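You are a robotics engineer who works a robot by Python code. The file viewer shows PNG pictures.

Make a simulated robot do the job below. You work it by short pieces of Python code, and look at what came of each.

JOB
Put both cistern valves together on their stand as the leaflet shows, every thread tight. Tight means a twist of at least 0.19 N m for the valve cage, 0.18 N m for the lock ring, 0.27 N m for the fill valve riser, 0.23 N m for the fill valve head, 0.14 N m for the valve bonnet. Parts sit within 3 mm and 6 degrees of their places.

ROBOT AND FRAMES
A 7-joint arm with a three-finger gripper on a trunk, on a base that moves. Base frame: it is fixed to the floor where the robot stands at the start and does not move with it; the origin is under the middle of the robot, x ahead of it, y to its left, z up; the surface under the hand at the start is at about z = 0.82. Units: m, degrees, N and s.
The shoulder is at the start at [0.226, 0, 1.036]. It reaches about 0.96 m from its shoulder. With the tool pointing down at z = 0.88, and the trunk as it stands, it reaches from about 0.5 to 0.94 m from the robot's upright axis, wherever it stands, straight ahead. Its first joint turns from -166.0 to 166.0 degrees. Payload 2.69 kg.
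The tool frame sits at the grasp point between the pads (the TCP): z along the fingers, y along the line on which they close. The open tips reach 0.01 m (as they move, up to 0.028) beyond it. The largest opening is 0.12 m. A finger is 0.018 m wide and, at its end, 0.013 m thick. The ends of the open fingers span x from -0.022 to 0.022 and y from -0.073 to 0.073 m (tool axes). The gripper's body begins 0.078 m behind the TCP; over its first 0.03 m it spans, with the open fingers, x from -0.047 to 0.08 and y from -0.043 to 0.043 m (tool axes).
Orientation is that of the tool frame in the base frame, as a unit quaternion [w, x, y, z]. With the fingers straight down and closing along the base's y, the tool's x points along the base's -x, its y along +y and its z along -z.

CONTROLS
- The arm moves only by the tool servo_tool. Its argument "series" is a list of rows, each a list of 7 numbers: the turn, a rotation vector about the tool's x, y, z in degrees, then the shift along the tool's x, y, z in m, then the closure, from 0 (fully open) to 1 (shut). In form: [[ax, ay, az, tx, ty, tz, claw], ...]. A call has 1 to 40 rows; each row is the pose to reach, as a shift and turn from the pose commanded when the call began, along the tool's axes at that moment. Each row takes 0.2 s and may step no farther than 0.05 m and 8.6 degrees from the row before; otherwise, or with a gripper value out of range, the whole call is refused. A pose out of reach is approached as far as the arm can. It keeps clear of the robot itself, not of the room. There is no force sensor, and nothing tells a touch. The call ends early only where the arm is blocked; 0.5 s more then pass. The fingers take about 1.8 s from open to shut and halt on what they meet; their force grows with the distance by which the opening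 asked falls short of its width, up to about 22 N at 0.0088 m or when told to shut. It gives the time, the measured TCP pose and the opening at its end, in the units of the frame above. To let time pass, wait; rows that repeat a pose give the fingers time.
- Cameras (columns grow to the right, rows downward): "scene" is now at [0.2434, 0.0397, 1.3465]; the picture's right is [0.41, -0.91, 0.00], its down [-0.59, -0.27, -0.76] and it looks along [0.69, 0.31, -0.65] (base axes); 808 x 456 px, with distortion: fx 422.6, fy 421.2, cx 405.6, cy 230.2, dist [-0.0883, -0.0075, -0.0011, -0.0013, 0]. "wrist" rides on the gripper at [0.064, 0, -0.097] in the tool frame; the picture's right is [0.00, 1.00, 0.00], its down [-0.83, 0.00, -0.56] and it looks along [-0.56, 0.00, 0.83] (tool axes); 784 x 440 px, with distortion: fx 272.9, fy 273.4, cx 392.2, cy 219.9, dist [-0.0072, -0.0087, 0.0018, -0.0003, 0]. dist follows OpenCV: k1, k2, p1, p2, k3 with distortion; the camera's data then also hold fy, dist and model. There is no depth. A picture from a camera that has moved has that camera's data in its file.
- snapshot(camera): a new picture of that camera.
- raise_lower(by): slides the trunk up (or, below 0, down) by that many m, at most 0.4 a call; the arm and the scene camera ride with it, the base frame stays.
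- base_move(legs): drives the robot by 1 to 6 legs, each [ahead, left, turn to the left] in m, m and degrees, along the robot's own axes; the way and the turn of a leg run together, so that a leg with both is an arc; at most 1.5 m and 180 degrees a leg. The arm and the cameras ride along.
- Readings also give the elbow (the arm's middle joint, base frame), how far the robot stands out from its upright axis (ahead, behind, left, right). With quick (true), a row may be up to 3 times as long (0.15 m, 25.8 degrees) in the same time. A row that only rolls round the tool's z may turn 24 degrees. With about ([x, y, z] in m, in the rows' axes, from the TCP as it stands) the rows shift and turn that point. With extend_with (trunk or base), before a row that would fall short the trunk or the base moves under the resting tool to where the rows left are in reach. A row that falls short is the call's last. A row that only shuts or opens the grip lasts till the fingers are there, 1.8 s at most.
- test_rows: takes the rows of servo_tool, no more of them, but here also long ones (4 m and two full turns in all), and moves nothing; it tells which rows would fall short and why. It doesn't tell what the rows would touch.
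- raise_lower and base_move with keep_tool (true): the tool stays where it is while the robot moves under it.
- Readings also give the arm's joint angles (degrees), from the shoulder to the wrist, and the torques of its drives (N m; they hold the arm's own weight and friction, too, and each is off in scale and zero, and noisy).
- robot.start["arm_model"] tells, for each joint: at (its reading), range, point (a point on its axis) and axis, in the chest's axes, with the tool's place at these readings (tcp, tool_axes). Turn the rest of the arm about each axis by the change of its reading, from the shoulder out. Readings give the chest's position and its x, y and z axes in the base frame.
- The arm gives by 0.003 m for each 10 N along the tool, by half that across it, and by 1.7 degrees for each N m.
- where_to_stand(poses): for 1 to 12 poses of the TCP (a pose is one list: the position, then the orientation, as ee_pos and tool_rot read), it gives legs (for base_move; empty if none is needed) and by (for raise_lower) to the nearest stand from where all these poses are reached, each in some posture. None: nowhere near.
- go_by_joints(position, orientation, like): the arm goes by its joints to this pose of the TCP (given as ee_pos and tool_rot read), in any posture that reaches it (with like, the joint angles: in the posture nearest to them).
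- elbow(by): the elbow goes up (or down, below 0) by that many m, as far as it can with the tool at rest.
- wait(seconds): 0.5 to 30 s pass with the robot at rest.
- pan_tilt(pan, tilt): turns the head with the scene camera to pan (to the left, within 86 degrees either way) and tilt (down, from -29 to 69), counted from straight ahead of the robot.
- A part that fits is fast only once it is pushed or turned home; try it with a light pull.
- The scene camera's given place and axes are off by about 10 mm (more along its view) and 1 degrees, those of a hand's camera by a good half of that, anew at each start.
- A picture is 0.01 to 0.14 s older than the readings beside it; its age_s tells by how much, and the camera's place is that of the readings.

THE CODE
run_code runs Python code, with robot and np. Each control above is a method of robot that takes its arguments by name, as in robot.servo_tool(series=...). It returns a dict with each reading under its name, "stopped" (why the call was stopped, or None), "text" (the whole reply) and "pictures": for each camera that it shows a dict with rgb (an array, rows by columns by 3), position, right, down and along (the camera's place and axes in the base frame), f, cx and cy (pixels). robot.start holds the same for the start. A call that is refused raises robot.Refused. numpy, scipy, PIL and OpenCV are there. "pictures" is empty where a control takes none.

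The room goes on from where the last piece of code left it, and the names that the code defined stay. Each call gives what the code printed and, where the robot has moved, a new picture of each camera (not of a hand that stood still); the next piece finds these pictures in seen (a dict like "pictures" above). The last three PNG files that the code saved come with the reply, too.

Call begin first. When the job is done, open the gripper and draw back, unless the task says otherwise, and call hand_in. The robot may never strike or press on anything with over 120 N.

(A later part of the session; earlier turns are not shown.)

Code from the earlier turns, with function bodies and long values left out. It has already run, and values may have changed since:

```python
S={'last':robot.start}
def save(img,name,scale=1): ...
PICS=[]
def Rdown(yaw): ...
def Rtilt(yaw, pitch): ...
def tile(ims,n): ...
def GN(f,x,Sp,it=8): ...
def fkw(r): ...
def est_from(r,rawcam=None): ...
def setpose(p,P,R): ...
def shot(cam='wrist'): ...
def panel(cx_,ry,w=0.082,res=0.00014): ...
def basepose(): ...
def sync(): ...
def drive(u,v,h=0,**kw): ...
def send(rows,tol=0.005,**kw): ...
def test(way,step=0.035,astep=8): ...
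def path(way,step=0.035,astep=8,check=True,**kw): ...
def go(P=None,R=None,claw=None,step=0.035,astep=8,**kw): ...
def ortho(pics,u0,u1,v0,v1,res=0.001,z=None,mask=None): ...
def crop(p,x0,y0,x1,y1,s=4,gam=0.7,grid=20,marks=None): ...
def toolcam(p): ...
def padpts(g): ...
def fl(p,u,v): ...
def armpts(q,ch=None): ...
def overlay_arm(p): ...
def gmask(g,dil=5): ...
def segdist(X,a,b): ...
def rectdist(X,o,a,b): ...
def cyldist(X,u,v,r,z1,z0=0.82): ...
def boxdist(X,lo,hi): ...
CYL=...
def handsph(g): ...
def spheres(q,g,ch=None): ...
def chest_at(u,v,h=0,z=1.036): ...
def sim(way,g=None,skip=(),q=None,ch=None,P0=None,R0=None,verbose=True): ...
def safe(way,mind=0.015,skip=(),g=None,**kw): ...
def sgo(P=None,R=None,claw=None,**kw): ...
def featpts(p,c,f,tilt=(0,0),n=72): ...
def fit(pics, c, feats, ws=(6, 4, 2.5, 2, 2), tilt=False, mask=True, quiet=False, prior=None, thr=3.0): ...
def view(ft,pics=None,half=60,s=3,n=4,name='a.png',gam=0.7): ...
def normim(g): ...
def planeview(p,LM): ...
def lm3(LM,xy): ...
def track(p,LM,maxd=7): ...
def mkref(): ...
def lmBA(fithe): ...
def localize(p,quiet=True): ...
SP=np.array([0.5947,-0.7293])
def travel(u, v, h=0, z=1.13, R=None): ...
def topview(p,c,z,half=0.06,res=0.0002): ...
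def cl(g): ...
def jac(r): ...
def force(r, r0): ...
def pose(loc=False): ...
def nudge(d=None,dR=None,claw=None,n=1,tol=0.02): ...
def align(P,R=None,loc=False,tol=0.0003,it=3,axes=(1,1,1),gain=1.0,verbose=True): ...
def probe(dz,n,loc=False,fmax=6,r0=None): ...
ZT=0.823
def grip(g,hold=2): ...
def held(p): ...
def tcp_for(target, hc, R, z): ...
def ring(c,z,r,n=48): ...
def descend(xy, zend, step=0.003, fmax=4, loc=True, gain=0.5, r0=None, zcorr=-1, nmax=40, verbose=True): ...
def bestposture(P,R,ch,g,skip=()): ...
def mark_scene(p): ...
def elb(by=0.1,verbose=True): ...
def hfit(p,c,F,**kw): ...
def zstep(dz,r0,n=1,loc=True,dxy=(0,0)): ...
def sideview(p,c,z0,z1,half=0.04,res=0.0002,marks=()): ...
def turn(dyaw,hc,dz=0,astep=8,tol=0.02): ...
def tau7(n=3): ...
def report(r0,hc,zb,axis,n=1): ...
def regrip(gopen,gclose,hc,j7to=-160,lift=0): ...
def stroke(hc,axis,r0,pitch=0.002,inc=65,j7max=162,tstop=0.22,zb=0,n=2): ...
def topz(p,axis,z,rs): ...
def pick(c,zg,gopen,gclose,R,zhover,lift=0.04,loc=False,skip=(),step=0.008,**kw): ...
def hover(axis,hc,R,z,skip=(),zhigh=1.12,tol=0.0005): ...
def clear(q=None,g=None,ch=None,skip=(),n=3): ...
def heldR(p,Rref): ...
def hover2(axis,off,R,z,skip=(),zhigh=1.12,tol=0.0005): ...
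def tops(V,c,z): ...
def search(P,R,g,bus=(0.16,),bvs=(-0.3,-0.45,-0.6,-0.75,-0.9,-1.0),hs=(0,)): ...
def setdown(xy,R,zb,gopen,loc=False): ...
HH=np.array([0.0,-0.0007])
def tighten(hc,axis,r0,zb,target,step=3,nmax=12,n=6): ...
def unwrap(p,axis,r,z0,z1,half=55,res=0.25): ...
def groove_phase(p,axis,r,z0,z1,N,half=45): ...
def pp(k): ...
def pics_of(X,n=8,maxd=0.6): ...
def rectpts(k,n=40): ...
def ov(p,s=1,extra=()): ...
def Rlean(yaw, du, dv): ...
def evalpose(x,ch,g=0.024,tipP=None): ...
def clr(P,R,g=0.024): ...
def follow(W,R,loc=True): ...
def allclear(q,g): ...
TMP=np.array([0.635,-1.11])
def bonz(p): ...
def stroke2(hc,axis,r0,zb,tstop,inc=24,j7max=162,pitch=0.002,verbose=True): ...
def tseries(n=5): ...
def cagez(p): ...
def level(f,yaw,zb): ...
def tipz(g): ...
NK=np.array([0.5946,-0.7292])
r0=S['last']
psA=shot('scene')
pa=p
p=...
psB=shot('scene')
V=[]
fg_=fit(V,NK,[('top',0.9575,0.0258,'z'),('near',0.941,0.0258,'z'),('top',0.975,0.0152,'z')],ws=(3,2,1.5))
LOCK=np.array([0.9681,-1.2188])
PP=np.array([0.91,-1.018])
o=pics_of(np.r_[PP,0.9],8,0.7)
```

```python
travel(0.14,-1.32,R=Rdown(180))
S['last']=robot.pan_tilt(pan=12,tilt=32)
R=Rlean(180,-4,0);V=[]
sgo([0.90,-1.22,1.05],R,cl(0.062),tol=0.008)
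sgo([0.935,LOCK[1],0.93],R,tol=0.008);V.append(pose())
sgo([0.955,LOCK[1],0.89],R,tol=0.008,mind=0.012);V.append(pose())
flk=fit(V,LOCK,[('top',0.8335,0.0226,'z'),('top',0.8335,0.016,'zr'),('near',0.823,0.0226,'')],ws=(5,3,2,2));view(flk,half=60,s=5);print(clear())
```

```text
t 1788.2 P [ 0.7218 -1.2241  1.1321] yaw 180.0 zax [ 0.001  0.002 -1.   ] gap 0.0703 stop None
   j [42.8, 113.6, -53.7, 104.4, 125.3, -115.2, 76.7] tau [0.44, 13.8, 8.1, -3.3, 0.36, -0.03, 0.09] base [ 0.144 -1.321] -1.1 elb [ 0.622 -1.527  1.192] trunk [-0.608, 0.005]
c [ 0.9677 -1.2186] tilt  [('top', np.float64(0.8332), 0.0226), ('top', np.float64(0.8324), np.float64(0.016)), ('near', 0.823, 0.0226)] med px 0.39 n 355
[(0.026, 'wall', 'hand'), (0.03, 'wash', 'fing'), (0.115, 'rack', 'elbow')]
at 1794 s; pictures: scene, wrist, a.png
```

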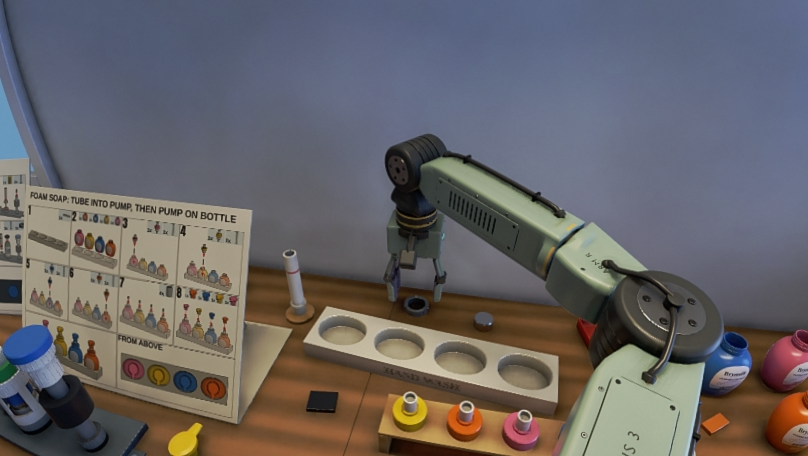

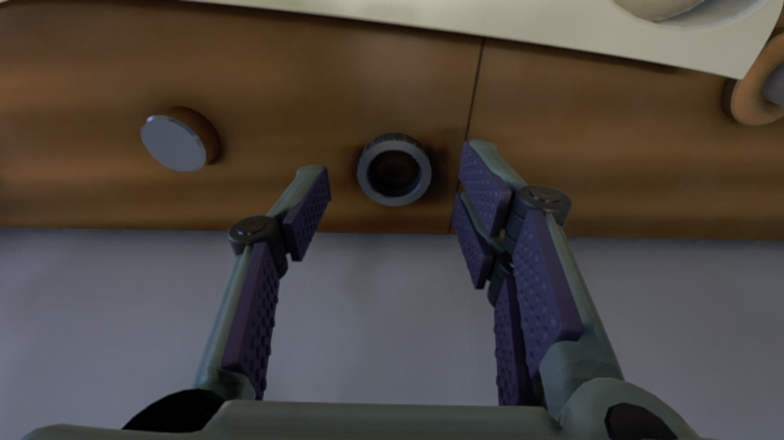

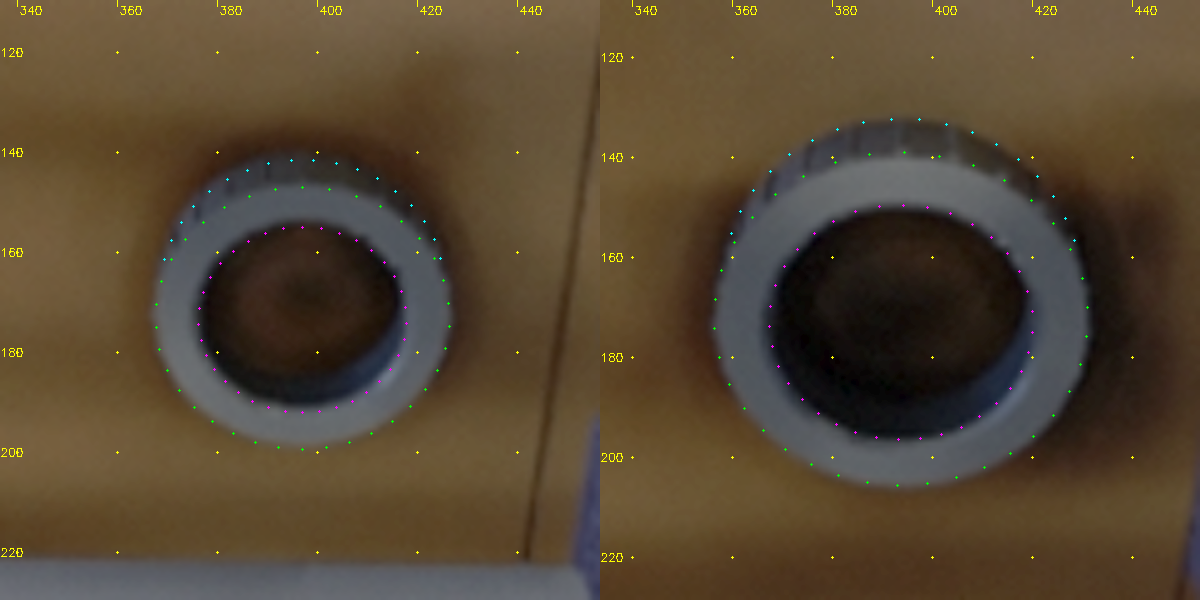

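```python
def pick_low(cxy,R,gopen,gclose,zstart=0.866,back=0.0013,loc=False,elbow=False):
    off=R@np.array([HH[0],-HH[1],0.021]);c=np.array(cxy)-off[:2]
    sgo([c[0],c[1],zstart],R,cl(gopen),tol=0.008,mind=0.008)
    if elbow: elb(0.1)
    p=align(np.r_[c,zstart-0.002],R,it=2,tol=0.0007,gain=0.7,loc=loc)
    r0=S['last'];p=descend(c,0.854,0.005,fmax=4,loc=loc,r0=r0,verbose=False)
    if elbow: elb(0.1);r0=S['last']
    p=descend(c,0.845,0.0012,fmax=2.5,loc=loc,r0=r0,gain=0.3);zc=p['eP'][2]
    for i in range(4):
        nudge([0,0,max(0.0006,zc+back-p['eP'][2])+(0.001 if i==0 else 0)]);p=pose(loc)
        if p['eP'][2]>zc+back-0.0004: break
    print('contact z %.4f grip z %.4f'%(zc,p['eP'][2]),((p['eP'][:2]-c)*1e3).round(1),clear(n=2))
    grip(gclose);p0=pose(loc);nudge([-0.001,0,0.012],n=2);nudge([-0.004,0,0.028],n=2)
    return p0,pose(loc)
flk=fit(V[1:],flk['c'],[('top',0.8335,0.0226,''),('top',0.8325,0.016,''),('near',0.823,0.0226,'')],ws=(3,2,2))
p0,p=pick_low(flk['c'],R,0.055,0.038)
print(S['last']['finger_gap']);save(crop(p,322,100,462,250,6,0.6),'a.png')
```

```text
c [ 0.9678 -1.2185] tilt  [('top', 0.8335, 0.0226), ('top', 0.8325, 0.016), ('near', 0.823, 0.0226)] med px 0.14 n 181
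  align err [ 0.84  0.6  -0.5 ] 0.26 nloc None
  align err [-0.79  0.61 -0.68] 0.40 nloc None
  align err [-0.3  -0.29 -1.55] 0.47 nloc None
z 0.8536 xy err [0.1 0.4] lag [ 0.2  0.1 -0.3] F [ 0.   0.4 -1. ] n None
z 0.8521 xy err [ 0.4 -0.7] lag [ 0.5 -0.9 -0.7] F [-0.1  0.1 -0.6] n None
z 0.8519 xy err [ 0.4 -0.7] lag [ 0.6 -1.2  0.4] F [ 0.2  0.2 -0.7] n None
z 0.8498 xy err [ 0.3 -0.8] lag [ 0.6 -1.5 -0.6] F [-0.2  0.1 -0.4] n None
z 0.8490 xy err [-0.   0.3] lag [ 0.4 -0.6 -0.2] F [-0.2  0.1 -0.3] n None
z 0.8486 xy err [ 0.1 -0.3] lag [ 0.5 -1.1  0.6] F [0.  1.2 1. ] n None
z 0.8486 xy err [-0.3 -0.6] lag [ 0.1 -1.5  1.9] F [2.2 1.  3.6] n None
contact
contact z 0.8486 grip z 0.8503 [-1.4  0.3] [(0.015, 'wall', 'hand'), (0.033, 'wash', 'fing')]
gap 0.0439
0.0439
at 1804 s; pictures: scene, wrist, a.png
```

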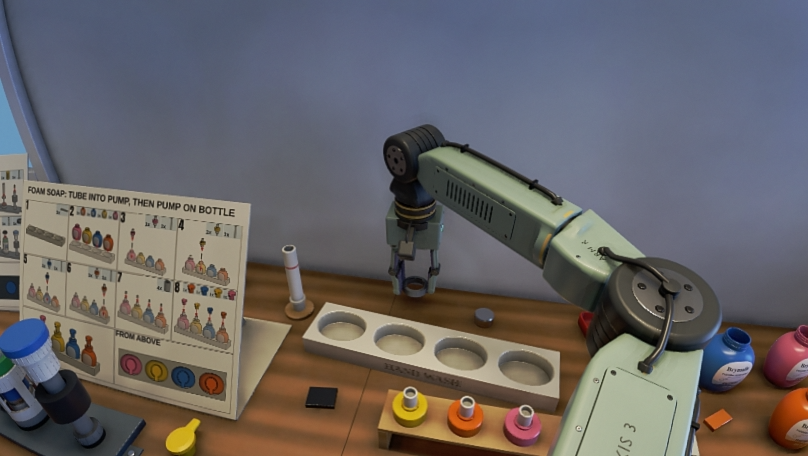

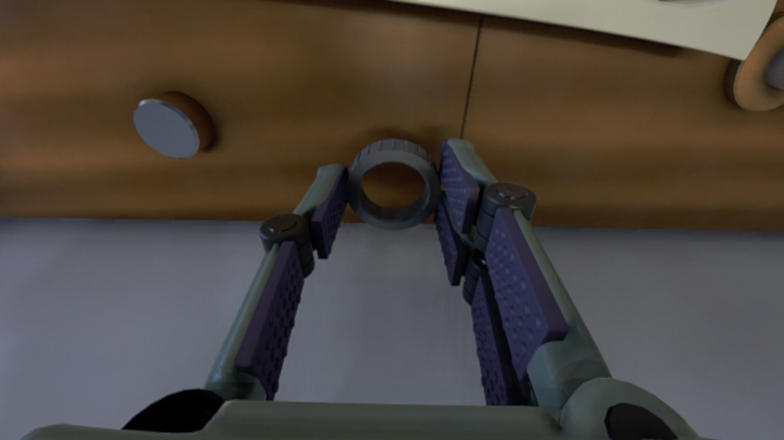

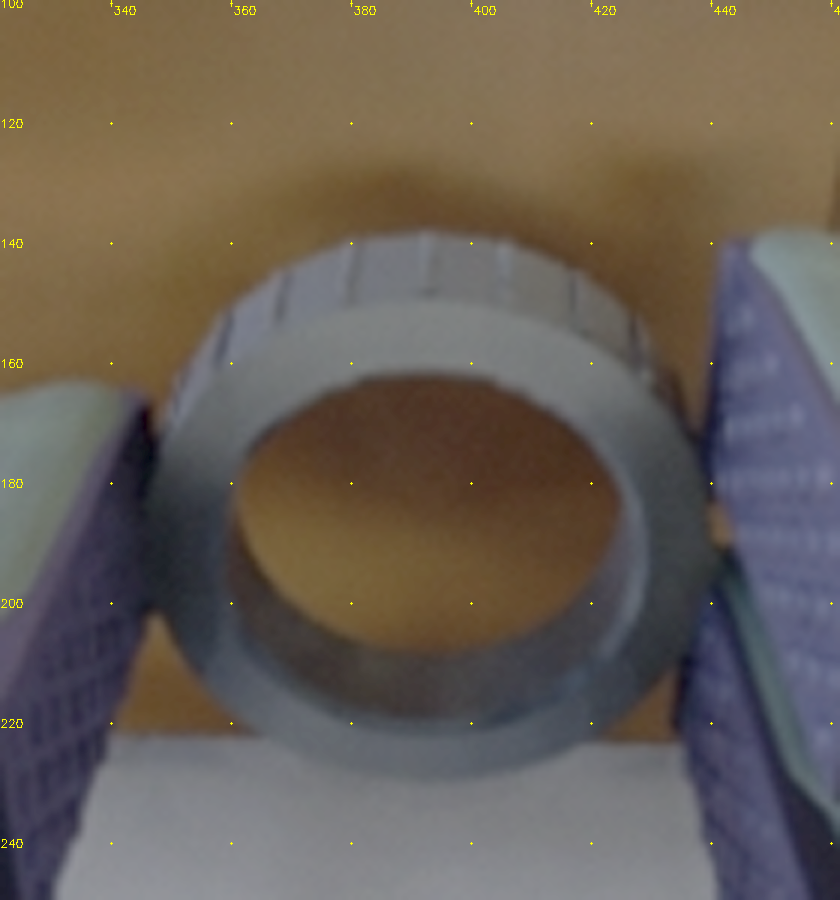

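```python
Rl=R;zbL=ZT-p0['eP'][2]
sgo([0.93,-1.22,1.0],Rl,tol=0.008);sgo([0.75,-1.22,1.12],Rl,tol=0.008)
travel(0.03,-1.18,R=Rl)
S['last']=robot.pan_tilt(pan=12,tilt=42)
p=pose();save(crop(p,322,100,462,250,5,0.6),'b.png')
p=setdown(TMP,Rl,zbL,0.06)
nudge([0,0,0.03],n=2);R=Rdown(180);sgo(None,R);V=[pose()]
flk=fit(V,TMP,[('top',0.8335,0.0226,''),('top',0.8325,0.016,''),('near',0.823,0.0226,'')],ws=(6,4,3,2,2));view(flk,half=60,s=5)
```

```text
t 1810.5 P [ 0.6121 -1.0944  1.1289] yaw 179.6 zax [ 0.069 -0.003 -0.998] gap 0.0439 stop None
   j [46.6, 117.1, -54.0, 105.9, 124.6, -111.3, 73.9] tau [0.67, 12.39, 8.61, -3.93, 0.35, 0.13, 0.05] base [ 0.029 -1.184] -1.1 elb [ 0.483 -1.402  1.207] trunk [-0.602, 0.011]
z 0.8526 xy err [0.  0.4] lag [ 0.1 -0.6 -0.1] F [ 0.1 -0.2  0. ] n None
z 0.8517 xy err [0.7 0.5] lag [ 0.9 -0.4  0. ] F [-0.1  0.1  0.8] n None
z 0.8511 xy err [0.8 0.3] lag [ 0.9 -0.6  0.4] F [0.5 0.2 1.1] n None
z 0.8512 xy err [0.4 0.4] lag [ 0.5 -0.6  1.5] F [ 1.  -1.7  6.2] n None
contact
gap 0.0597
c [ 0.6382 -1.1092] tilt  [('top', 0.8335, 0.0226), ('top', 0.8325, 0.016), ('near', 0.823, 0.0226)] med px 0.22 n 180
at 1822 s; pictures: scene, wrist, b.png, a.png
```

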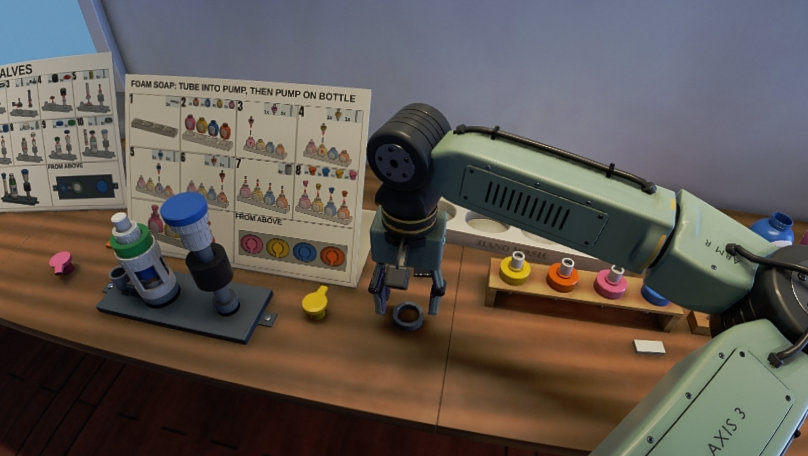

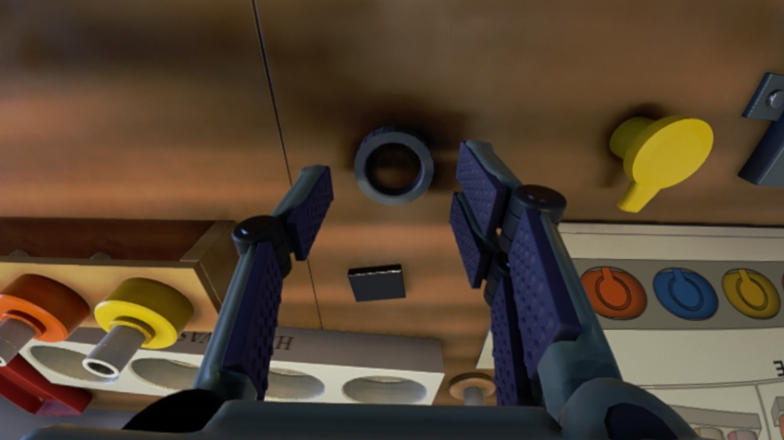

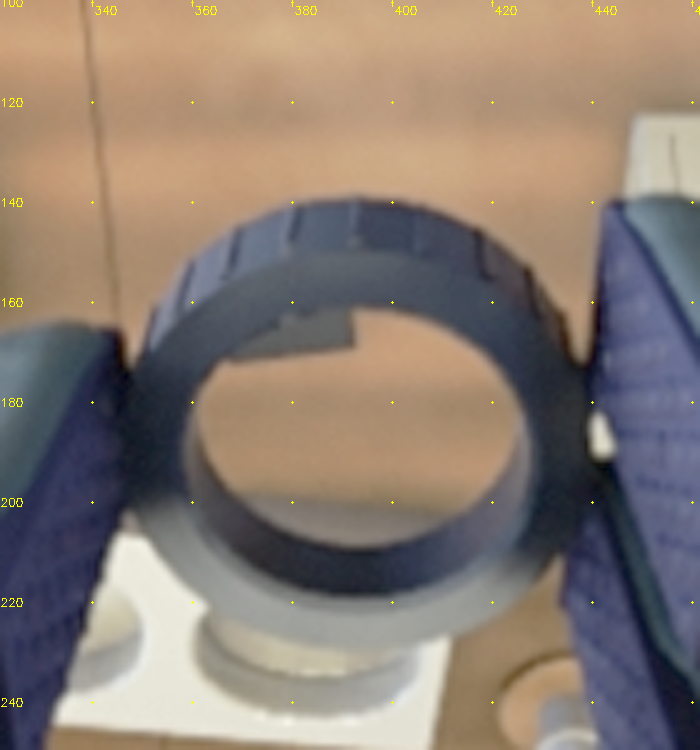

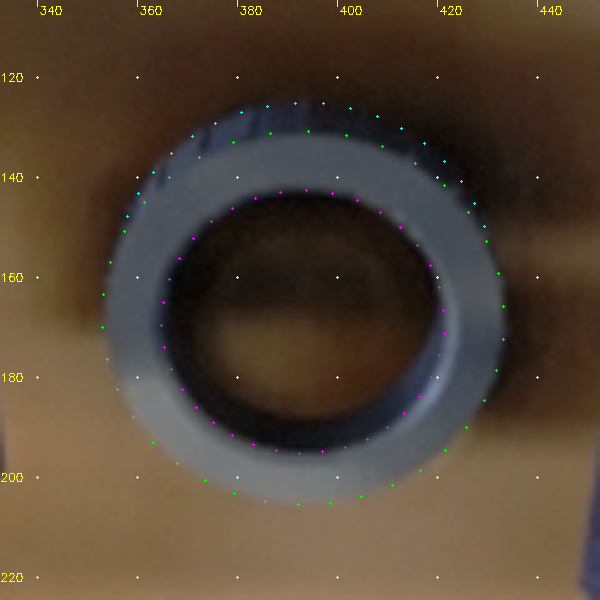

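```python
p0,p=pick_low(flk['c'],R,0.055,0.036,back=0.0015)
zbL=ZT-p0['eP'][2];S['ztilt']=zbL+0.005
FL=[('top',zbL+0.0102,0.0226,''),('top',zbL+0.0092,0.016,''),('near',zbL,0.0226,''),('far',zbL+0.001,0.016,'')]
hl=hfit(p,HH,FL,ws=(4,3,2,1.5),tilt=True)
travel(0.03,-0.85,R=Rdown(180))
S['last']=robot.pan_tilt(pan=12,tilt=36)
R=Rdown(230);P=tcp_for(NK,hl['c'],R,1.035)
safe([([P[0],P[1],1.08],R,None),(P,None,None)],skip=('flush',),tol=0.008);p=pose(True)
hl2=hfit(p,HH,FL,ws=(4,3,2,1.5),tilt=True)
save(tile([view(f,half=65,s=5,name=None) for f in (hl,hl2)],2),'a.png')
```

```text
align err [ 0.25  1.04 -1.82] 0.21 nloc None
  align err [-0.12 -0.45 -1.25] 0.37 nloc None
  align err [-0.02  1.61  0.39] 0.44 nloc None
z 0.8541 xy err [-0.6  0.3] lag [-0.6 -0.8  0.7] F [ 0.2  0.1 -1.4] n None
z 0.8524 xy err [0.1 0.4] lag [ 0.  -0.6  0.2] F [ 0.3  0.1 -1.4] n None
z 0.8518 xy err [0.6 0.2] lag [ 0.5 -0.7  0.9] F [ 0.6 -0.  -1.4] n None
z 0.8506 xy err [0.2 0.6] lag [ 0.3 -0.1  0.9] F [ 0.2 -0.  -0.7] n None
z 0.8491 xy err [-0.8  0.2] lag [-0.6 -0.4  0.6] F [ 0.2  0.  -0.6] n None
z 0.8475 xy err [ 0.  -0.3] lag [-0.  -0.9  0.1] F [ 0.8  0.8 -2.6] n None
z 0.8473 xy err [ 0.1 -0.2] lag [ 0.  -0.9  1.2] F [ 0.6 -0.3  3.5] n None
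contact
contact z 0.8473 grip z 0.8485 [-0.2 -0.5] [(0.054, 'soap', 'fing'), (0.073, 'rack', 'fing')]
gap 0.0439
c [ 0.     -0.0004] tilt [-1.5  0.7] [('top', np.float64(-0.0153), 0.0226), ('top', np.float64(-0.0163), 0.016), ('near', np.float64(-0.0255), 0.0226), ('far', np.float64(-0.0245), 0.016)] med px 0.30 n 213
t 1838.8 P [ 0.6141 -0.7515  1.1286] yaw -179.8 zax [ 0.003  0.003 -1.   ] gap 0.0439 stop None
   j [45.3, 116.5, -55.3, 103.3, 126.6, -113.0, 73.0] tau [0.52, 12.52, 8.72, -3.24, 0.34, 0.13, 0.02] base [ 0.033 -0.849] -0.9 elb [ 0.492 -1.054  1.206] trunk [-0.602, 0.011]
c [-0.     -0.0007] tilt [-1.6 -1.5] [('top', np.float64(-0.0153), 0.0226), ('top', np.float64(-0.0163), 0.016), ('near', np.float64(-0.0255), 0.0226), ('far', np.float64(-0.0245), 0.016)] med px 0.29 n 208
at 1842 s; pictures: scene, wrist, a.png
```

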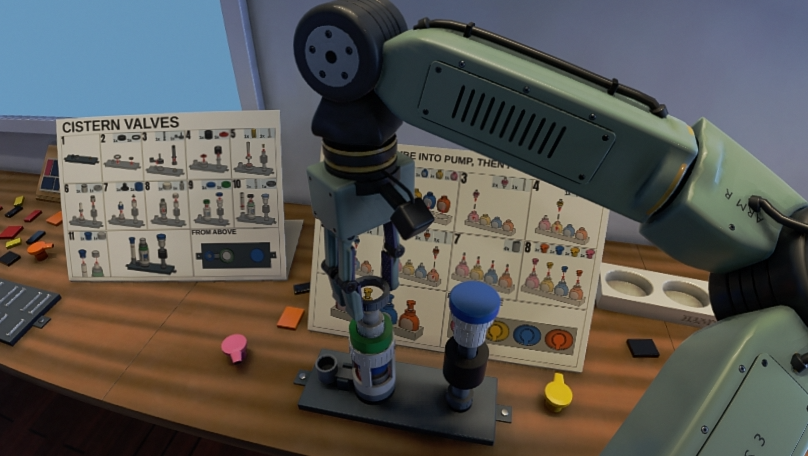

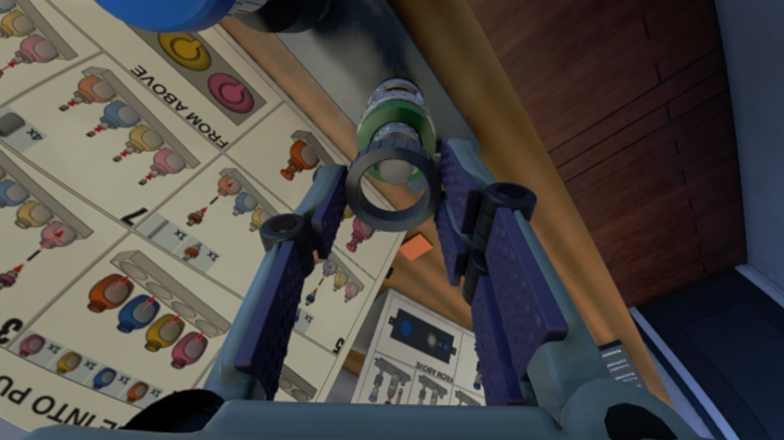

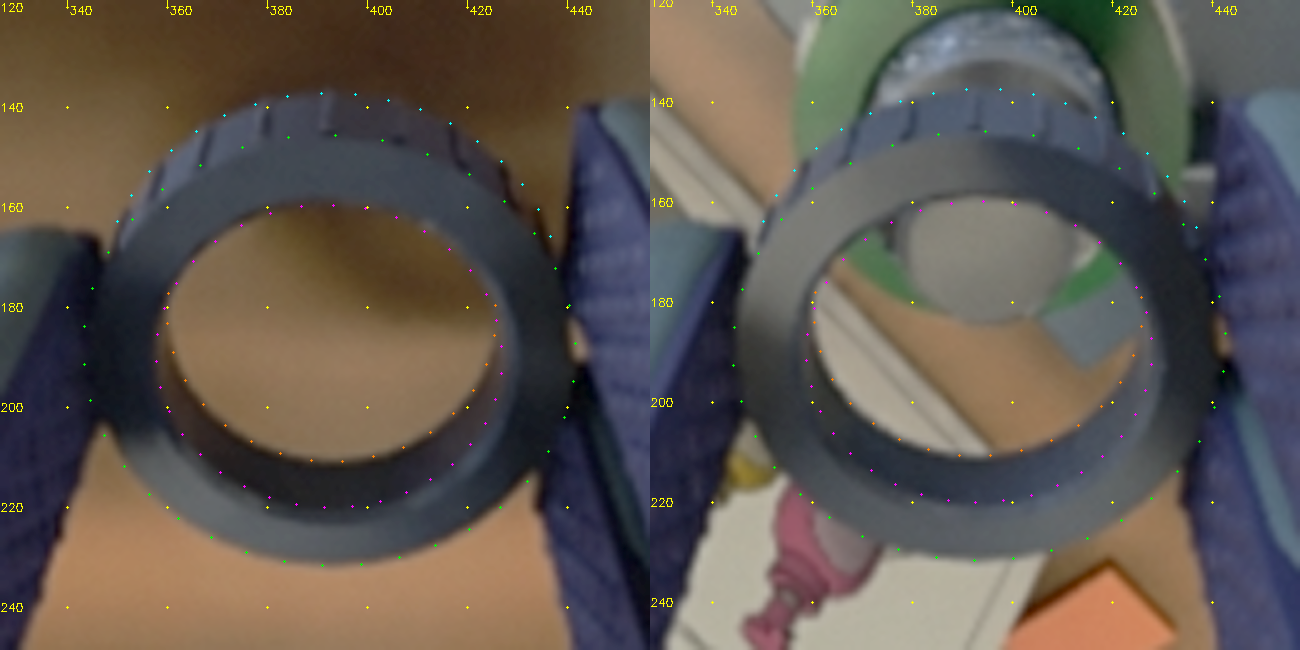

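```python
HL=np.array([0.0,-0.0006]);P=tcp_for(NK,HL,R,0.981-zbL);go(P,step=0.012)
p=align(P,R,loc=True,gain=0.6,it=3,tol=0.0004);r0=S['last']
p=descend(P[:2],0.966-zbL,0.0012,fmax=4,loc=True,gain=0.5,r0=r0)
print('bottom',p['eP'][2]+zbL)
hl2=hfit(p,HH,FL,ws=(4,3,2,1.5),tilt=True);view(hl2,half=75,s=5)
p,t=stroke(HL,NK,r0,pitch=0.002,inc=44,tstop=0.25,zb=zbL)
save(crop(p,322,100,462,250,5,0.6),'b.png')
```

```text
align err [0.78 0.05 0.17] 0.09 nloc 123
  align err [0.76 0.04 0.13] 0.10 nloc 123
  align err [-0.1  -0.19  0.12] 0.14 nloc 121
z 1.0052 xy err [0.3 0.2] lag [-0.6  0.2 -0.3] F [-0.  -0.4 -0.3] n 121
z 1.0041 xy err [0.3 0.2] lag [-0.4  0.3 -0.1] F [-0.1 -0.5 -0.1] n 121
z 1.0026 xy err [-0.6  0. ] lag [-1.2  0.2 -0.5] F [ 0.3 -0.4 -0.8] n 120
z 1.0017 xy err [ 0.4 -0.7] lag [-0.5 -0.4 -0.1] F [-0.3  0.3 -1.2] n 120
z 1.0015 xy err [ 0.  -0.3] lag [-0.7 -0.4  0.8] F [-0.4 -1.5  1.5] n 120
z 0.9990 xy err [-0.3 -0.1] lag [-1.  -0.4 -0.4] F [-0.6 -0.9  1.2] n 118
z 0.9977 xy err [-0.4 -0.2] lag [-1.2 -0.5 -0.6] F [-0.2 -0.6  0.1] n 118
z 0.9964 xy err [-0.5 -0.2] lag [-1.5 -0.6 -0.6] F [-0.2 -0.6  0.9] n 115
z 0.9962 xy err [-0.5 -0.9] lag [-1.7 -1.4  0.3] F [-0.1  0.5 -1. ] n 116
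z 0.9953 xy err [-0.4 -0.6] lag [-1.9 -1.6  0.7] F [-3.1  0.2 -0.7] n 114
z 0.9953 xy err [-0.5 -0.5] lag [-2.2 -1.8  1.8] F [-2.8 -0.8  5.9] n 114
contact
bottom 0.9697670773479158
c [-0.     -0.0007] tilt [-2.5  1.1] [('top', np.float64(-0.0153), 0.0226), ('top', np.float64(-0.0163), 0.016), ('near', np.float64(-0.0255), 0.0226), ('far', np.float64(-0.0245), 0.016)] med px 0.42 n 167
j7 31.7 yaw 230.0 ylag 0.02 bottom 0.9698 ax err [-0.5 -0.5] zlag 1.8 F [-2.8 -0.8  5.9] t7 0.040 gap 0.0439 n 114
j7 72.7 yaw 186.2 ylag 0.18 bottom 0.9693 ax err [-0.2  0.3] zlag 1.6 F [-5.7 -1.6  4.2] t7 0.095 gap 0.0439 n 116
j7 116.9 yaw 142.2 ylag 0.23 bottom 0.9688 ax err [-0.   0.6] zlag 1.3 F [-2.8 -1.1  7.3] t7 0.125 gap 0.0439 n 79
j7 160.1 yaw 98.1 ylag 0.07 bottom 0.9687 ax err [0.  0.8] zlag 1.4 F [-0.3 -0.7  4.3] t7 0.085 gap 0.0439 n 85
stroke 132 deg, dz -1.10 mm
at 1855 s; pictures: scene, wrist, a.png, b.png
```

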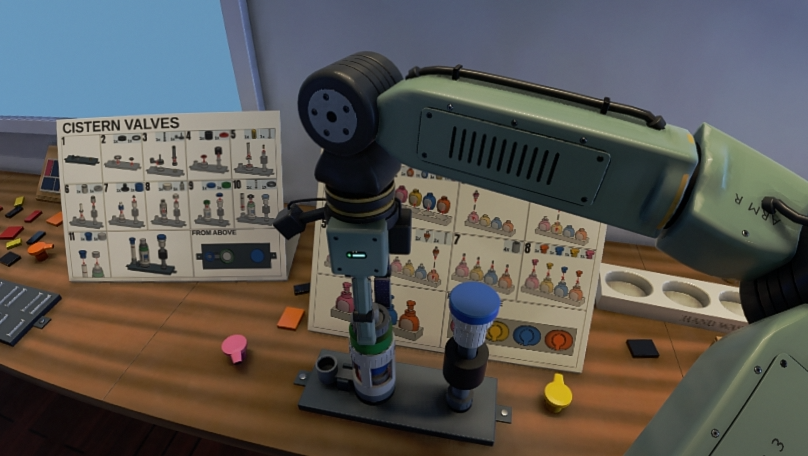

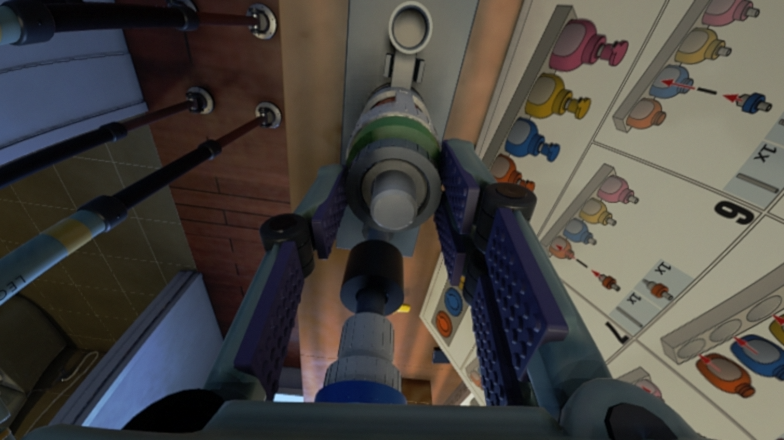

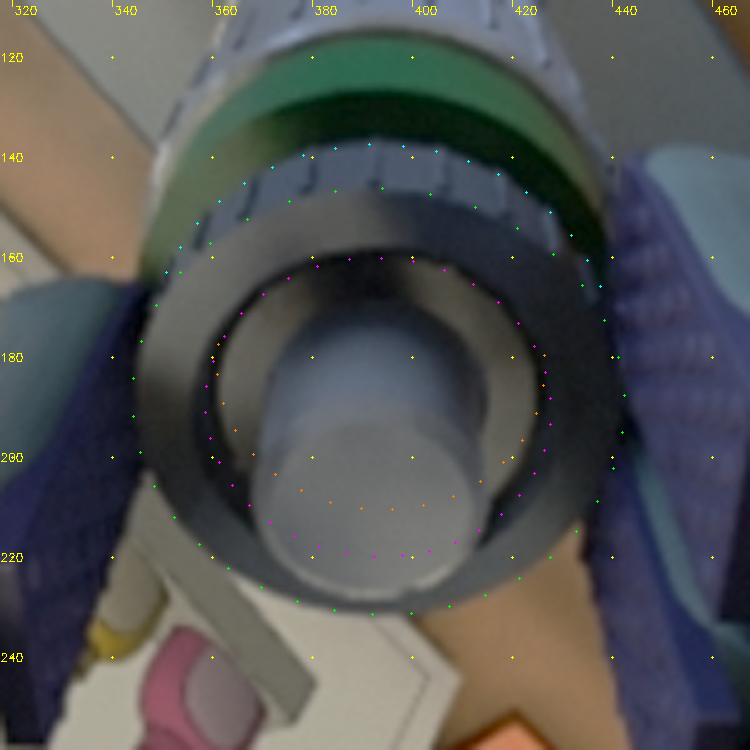

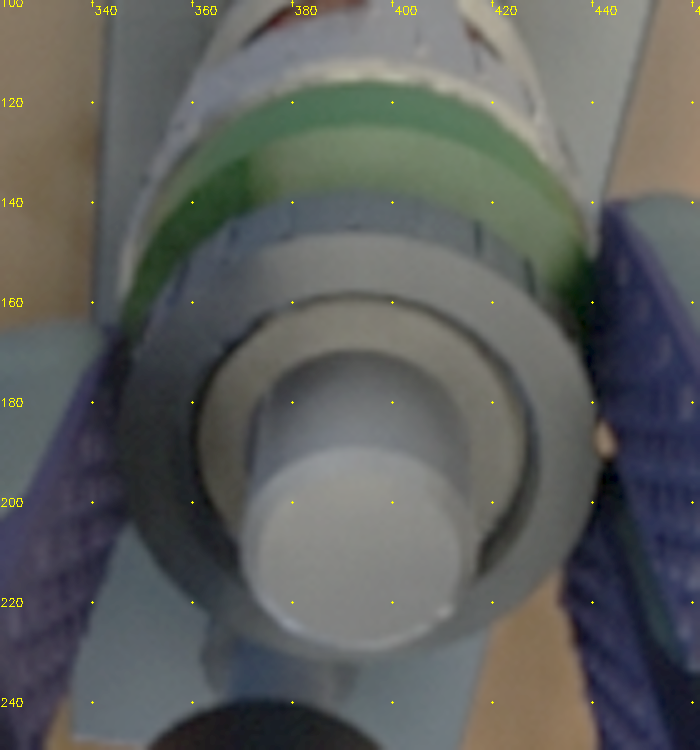

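```python
SK3=('flush','flushneck','flushcage')
p=zstep(0.0018,r0,2);nudge([0,0,-0.0018])
w,_,_=sim([(S['P']-[0,0,0.008],Rdown(y),None) for y in (150,210,240,270,300,340,400)],g=0.06,skip=SK3)
def lockz(p): return topz(p,NK,p['eP'][2]+zbL+0.0102,[0.0224])
print('top',lockz(pose(True)))
if w[0][0]>0.012:
  for k in range(3):
    r0=regrip(0.058,0.036,HL)
    p,ts=stroke2(HL,NK,r0,zbL,0.2,inc=54);print('top',lockz(p),clear(skip=SK3,n=1))
    if ts[-1]>0.2: break
```

```text
cmd 0.9945 est [ 0.594  -0.7285  0.9942] lag [-1.7 -0.4 -0.4] F [ 0.1 -0.3 -2.5] gap 0.0439 n 85
cmd 0.9963 est [ 0.5941 -0.7285  0.9942] lag [-1.6 -0.5 -2.2] F [ 0.1  0.  -8.1] gap 0.0439 n 85
sim [(0.033, 'fill', 'fing'), (0.048, 'fillfloat', 'fing'), (0.084, 'rib0', 'fing')] q [  38.   93.  -58.  122.  110. -115. -132.] err 0.0
top 0.9778320194452039
j7 160.8 yaw 96.6 ylag -0.04 bottom 0.9660 ax err [-0.2  1. ] zlag -1.2 F [-1.9 -0.5 -6.2] t7 0.030 gap 0.0444 n 84
turned 322 dz -1.49 [ 0.05  0.09  0.03  0.06  0.09 -0.02]
top 0.9758849939375275 [(0.062, 'fill', 'hand')]
j7 160.6 yaw 97.1 ylag 0.05 bottom 0.9654 ax err [-0.1  1. ] zlag -0.1 F [-0.3  0.1  1.1] t7 0.110 gap 0.0444 n 82
turned 320 dz -1.82 [0.02 0.05 0.06 0.03 0.03 0.06]
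top 0.974152296727915 [(0.061, 'fill', 'hand')]
j7 160.9 yaw 97.3 ylag 0.13 bottom 0.9630 ax err [0.1 0.9] zlag -0.7 F [-0.5 -2.5 -5.6] t7 0.080 gap 0.0442 n 81
turned 320 dz -1.67 [-0.    0.    0.03  0.02  0.06  0.02]
top 0.9720497229503012 [(0.061, 'fill', 'hand')]
at 1924 s; pictures: scene, wrist
```

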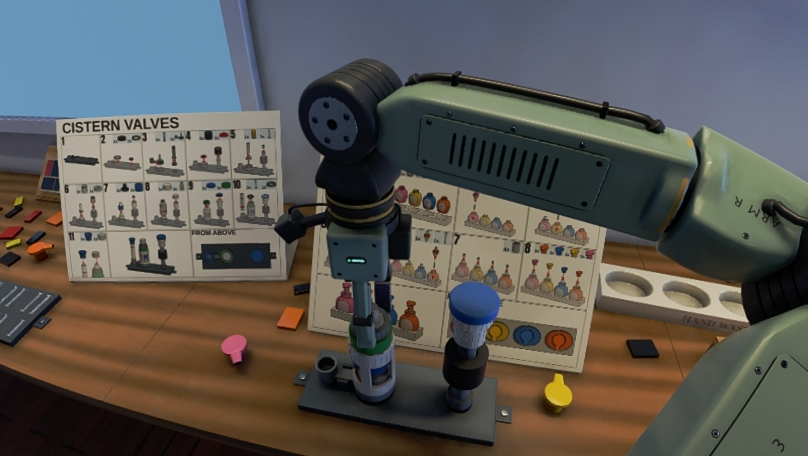

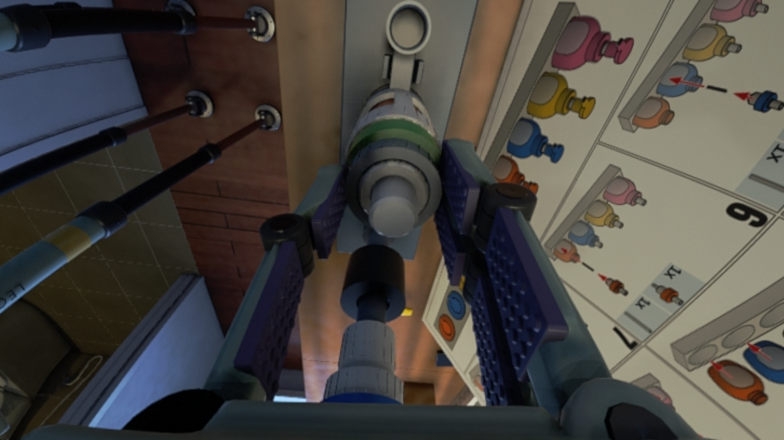

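```python
for k in range(3):
    if k==0:
        grip(0.058);nudge([0,0,0.0015])
    r0=regrip(0.058,0.036,HL)
    p,ts=stroke2(HL,NK,r0,zbL,0.18,inc=24);print('top',lockz(p),'tcp',p['eP'][2])
    if ts[-1]>0.18: break
```

```text
gap 0.0583
j7 161.0 yaw 96.5 ylag 0.24 bottom 0.9624 ax err [0.1 0.9] zlag -1.0 F [-0.7 -2.1 -9.2] t7 0.110 gap 0.0441 n 81
turned 322 dz -1.64 [ 0.11 -0.02  0.06  0.06  0.06  0.    0.08  0.02  0.05  0.06  0.06  0.11 -0.08  0.06]
top 0.9702375976780764 tcp 0.9878975084645178
j7 -132.3 yaw 34.1 ylag 0.77 bottom 0.9635 ax err [0.8 1.1] zlag 0.3 F [ 3.6 -2.5  1.5] t7 0.350 gap 0.0445 n 48
turned 24 dz -0.07 [0.3]
top 0.9703672497481076 tcp 0.9890265369405362
at 1965 s; pictures: scene, wrist
```

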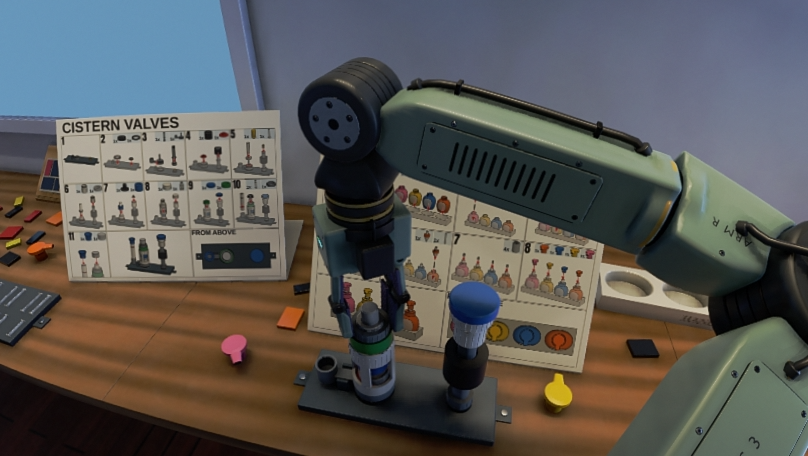

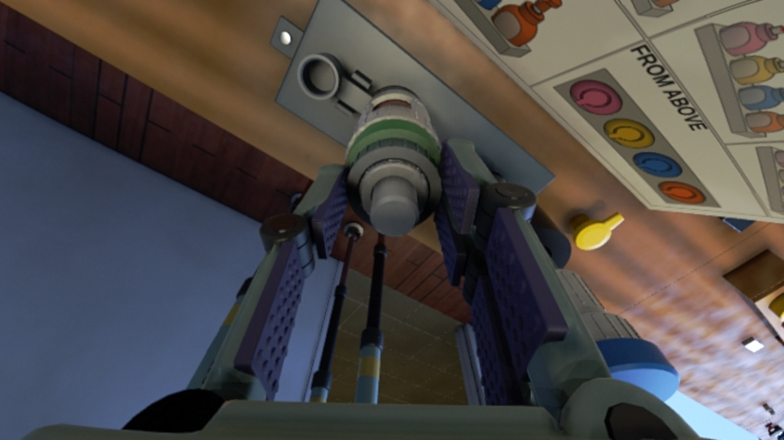

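```python
print(tseries(5).round(2))
turn(-6,HL);print(tseries(6).round(2))
p=pose(True);print(lockz(p))
```

```text
[0.3  0.24 0.24 0.2  0.16]
[0.29 0.26 0.26 0.2  0.18 0.12]
0.9704464401075865
at 1970 s; pictures: scene, wrist
```

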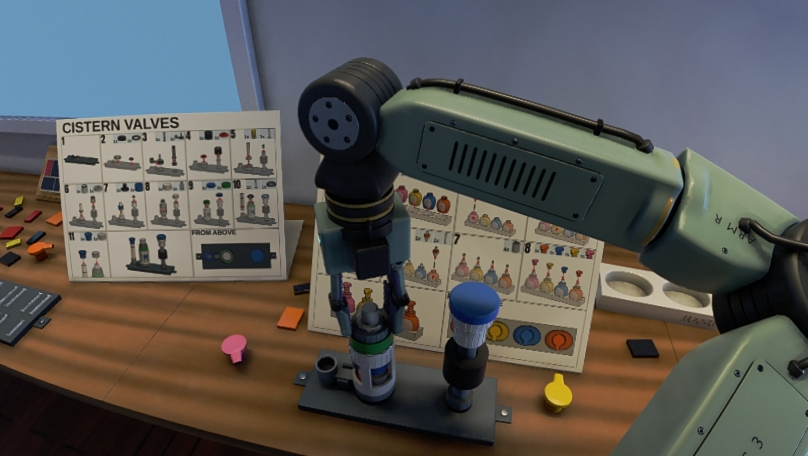

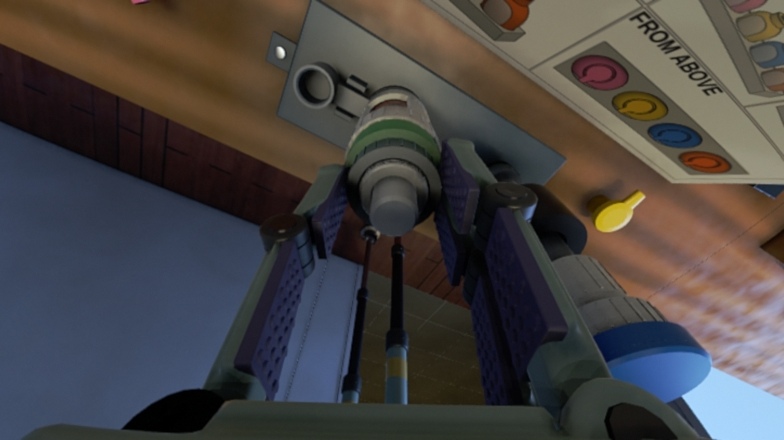

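```python
turn(-16,HL);print(tseries(3).round(2))
grip(0.06);go([S['P'][0],S['P'][1],1.05],step=0.02)
safe([(None,Rdown(310),None),(None,Rdown(240),None),(None,Rdown(180),None)],tol=0.008)
CYL['flushneck']=(SP[0],SP[1],0.023,0.976)
V=[]
for yaw,pit,o,z in ((180,25,0.07,1.005),):
    R_=Rtilt(yaw,pit);P_=np.r_[NK+Rdown(yaw)[:2,0]*o,z]
    safe([([P_[0],P_[1],1.045],R_,None),(P_,None,None)],tol=0.008,mind=0.008);V.append(pose(True))
save(sideview(V[0],NK+[-0.0226,0],0.93,1.0,0.035,0.0001),'a.png')
safe([([S['P'][0],S['P'][1],1.06],None,None),([0.58,-0.73,1.12],Rdown(180),None)],tol=0.008,mind=0.008)
fpp=fit([PICS[i] for i in (602,56,57,58)],PP,[('top',0.96,0.0115,'zr'),('top',0.96,0.008,'zr')],ws=(10,6,4,2,2));view(fpp,half=40,s=4,name='b.png')
```

```text
[0.38 0.34 0.29]
gap 0.0597
c [ 0.9082 -1.016 ] tilt  [('top', np.float64(0.9591), np.float64(0.0078)), ('top', np.float64(0.9591), np.float64(0.0078))] med px 0.37 n 582
at 1983 s; pictures: scene, wrist, a.png, b.png
```

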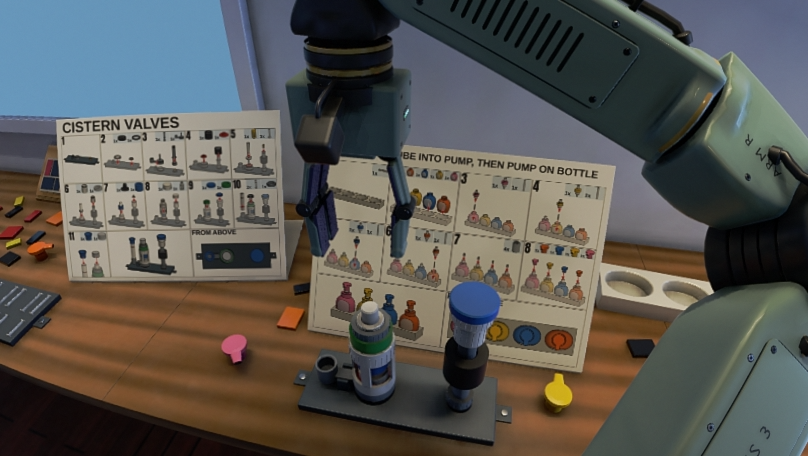

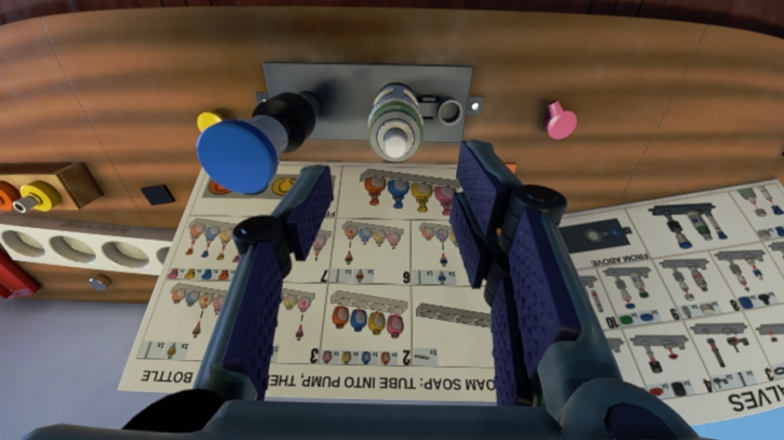

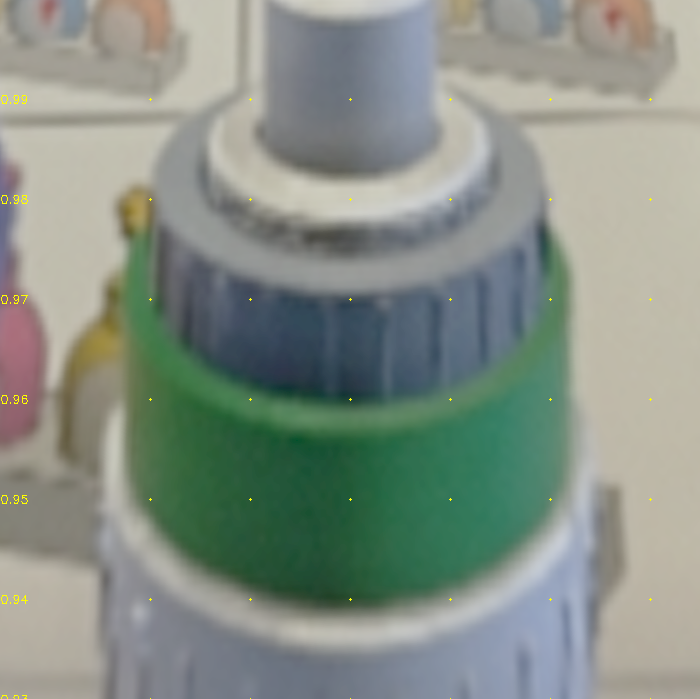

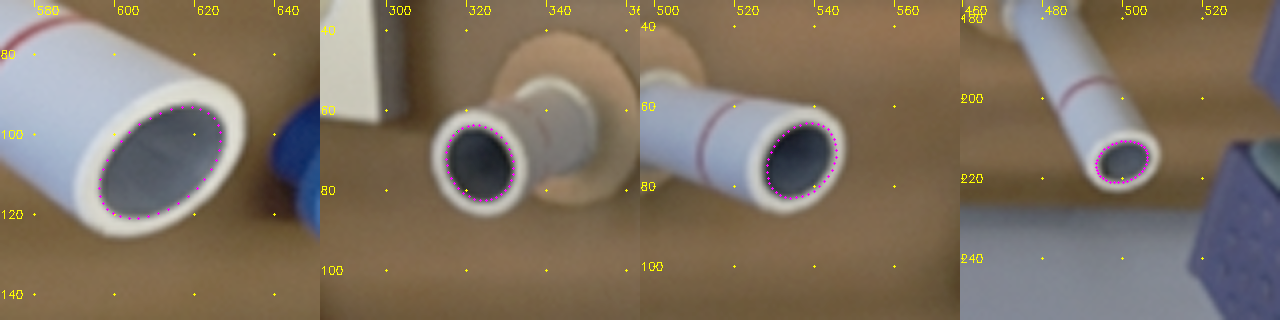

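```python
PP=fpp['c'].copy();CYL['pipe']=(PP[0],PP[1],0.012,0.96)
for yaw in (240,270):
  for z in (0.945,1.08):
    print('yaw',yaw,z)
    for bv in (-1.1,-1.2,-1.3):
        o=bestposture(np.r_[PP,z],Rdown(yaw),chest_at(0.14,bv),0.04,skip=('pipe',));print(bv,[a[0][0] for a in o],o[-1][1] if o else '')
```

```text
yaw 240 0.945
-1.1 [(0.034, 'soap', 'hand'), (0.034, 'soap', 'hand'), (0.034, 'soap', 'hand'), (0.034, 'soap', 'hand')] [  35.  124. -105.   88.  125.  -79.  -15.]
-1.2 [(0.034, 'soap', 'hand'), (0.034, 'soap', 'hand'), (0.034, 'soap', 'hand'), (0.034, 'soap', 'hand')] [  21.  124. -109.   82.  127.  -79.   -9.]
-1.3 [(0.034, 'soap', 'hand'), (0.034, 'soap', 'hand'), (0.034, 'soap', 'hand'), (0.034, 'soap', 'hand')] [   4.  124. -118.   71.  132.  -79.   -6.]
yaw 240 1.08
-1.1 [(0.038, 'soap', 'fing'), (0.038, 'soap', 'fing'), (0.038, 'soap', 'fing'), (0.038, 'soap', 'fing')] [ 34. 124. -89.  75. 123. -99. -16.]
-1.2 [(0.038, 'soap', 'fing'), (0.038, 'soap', 'fing'), (0.038, 'soap', 'fing'), (0.038, 'soap', 'fing')] [  20.  124.  -93.   68.  123. -100.  -10.]
-1.3 [(0.038, 'soap', 'fing'), (0.038, 'soap', 'fing'), (0.038, 'soap', 'fing'), (0.038, 'soap', 'fing')] [   2.  124. -102.   54.  125. -100.   -8.]
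yaw 270 0.945
-1.1 [(0.036, 'soap', 'hand'), (0.036, 'soap', 'hand'), (0.036, 'soap', 'hand'), (0.036, 'soap', 'hand')] [  35.  124. -105.   88.  125.  -79.  -45.]
-1.2 [(0.036, 'soap', 'hand'), (0.036, 'soap', 'hand'), (0.036, 'soap', 'hand'), (0.036, 'soap', 'hand')] [  21.  124. -109.   82.  127.  -79.  -39.]
-1.3 [(0.036, 'soap', 'hand'), (0.036, 'soap', 'hand'), (0.036, 'soap', 'hand'), (0.036, 'soap', 'hand')] [   4.  124. -118.   71.  132.  -79.  -36.]
yaw 270 1.08
-1.1 [(0.04, 'soap', 'fing'), (0.04, 'soap', 'fing'), (0.04, 'soap', 'fing'), (0.04, 'soap', 'fing')] [ 34. 124. -89.  75. 123. -99. -46.]
-1.2 [(0.04, 'soap', 'fing'), (0.04, 'soap', 'fing'), (0.04, 'soap', 'fing'), (0.04, 'soap', 'fing')] [  20.  124.  -93.   68.  123. -100.  -40.]
-1.3 [(0.04, 'soap', 'fing'), (0.04, 'soap', 'fing'), (0.04, 'soap', 'fing'), (0.04, 'soap', 'fing')] [   2.  124. -102.   54.  125. -100.  -38.]
at 1983 s; pictures: none, as the robot has not moved
```

```python
travel(0.14,-1.2,R=Rdown(180))
S['last']=robot.pan_tilt(pan=15,tilt=30)
R=Rdown(265);V=[]
sgo([0.80,-1.14,1.08],R,cl(0.05),tol=0.008)
sgo([0.905,-1.10,0.97],R,tol=0.008);V.append(pose())
sgo([0.905,-1.07,1.02],R,tol=0.008);V.append(pose())
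sgo([PP[0],PP[1],1.02],R,tol=0.008);V.append(pose())
sgo([PP[0],PP[1],0.995],R,tol=0.008,skip=('pipe',));V.append(pose())
fpp=fit(V,PP,[('top',0.959,0.011,'zr'),('top',0.959,0.0078,'zr'),('top',0.848,0.0138,'zr'),('near',0.829,0.011,'z')],ws=(2,2,1.5));view(fpp,half=75,s=3)
```

```text
t 1988.0 P [ 0.7181 -1.109   1.1303] yaw 180.0 zax [ 0.004  0.001 -1.   ] gap 0.0597 stop None
   j [45.2, 114.2, -53.5, 103.8, 125.6, -115.2, 73.9] tau [0.29, 13.6, 8.07, -3.19, 0.36, 0.0, 0.06] base [ 0.135 -1.19 ] -1.2 elb [ 0.603 -1.406  1.193] trunk [-0.603, 0.01]
c [ 0.908  -1.0158] tilt  [('top', np.float64(0.9577), np.float64(0.011)), ('top', np.float64(0.9583), np.float64(0.0081)), ('top', np.float64(0.8502), np.float64(0.0144)), ('near', np.float64(0.8291), 0.011)] med px 0.34 n 933
at 1996 s; pictures: scene, wrist, a.png
```

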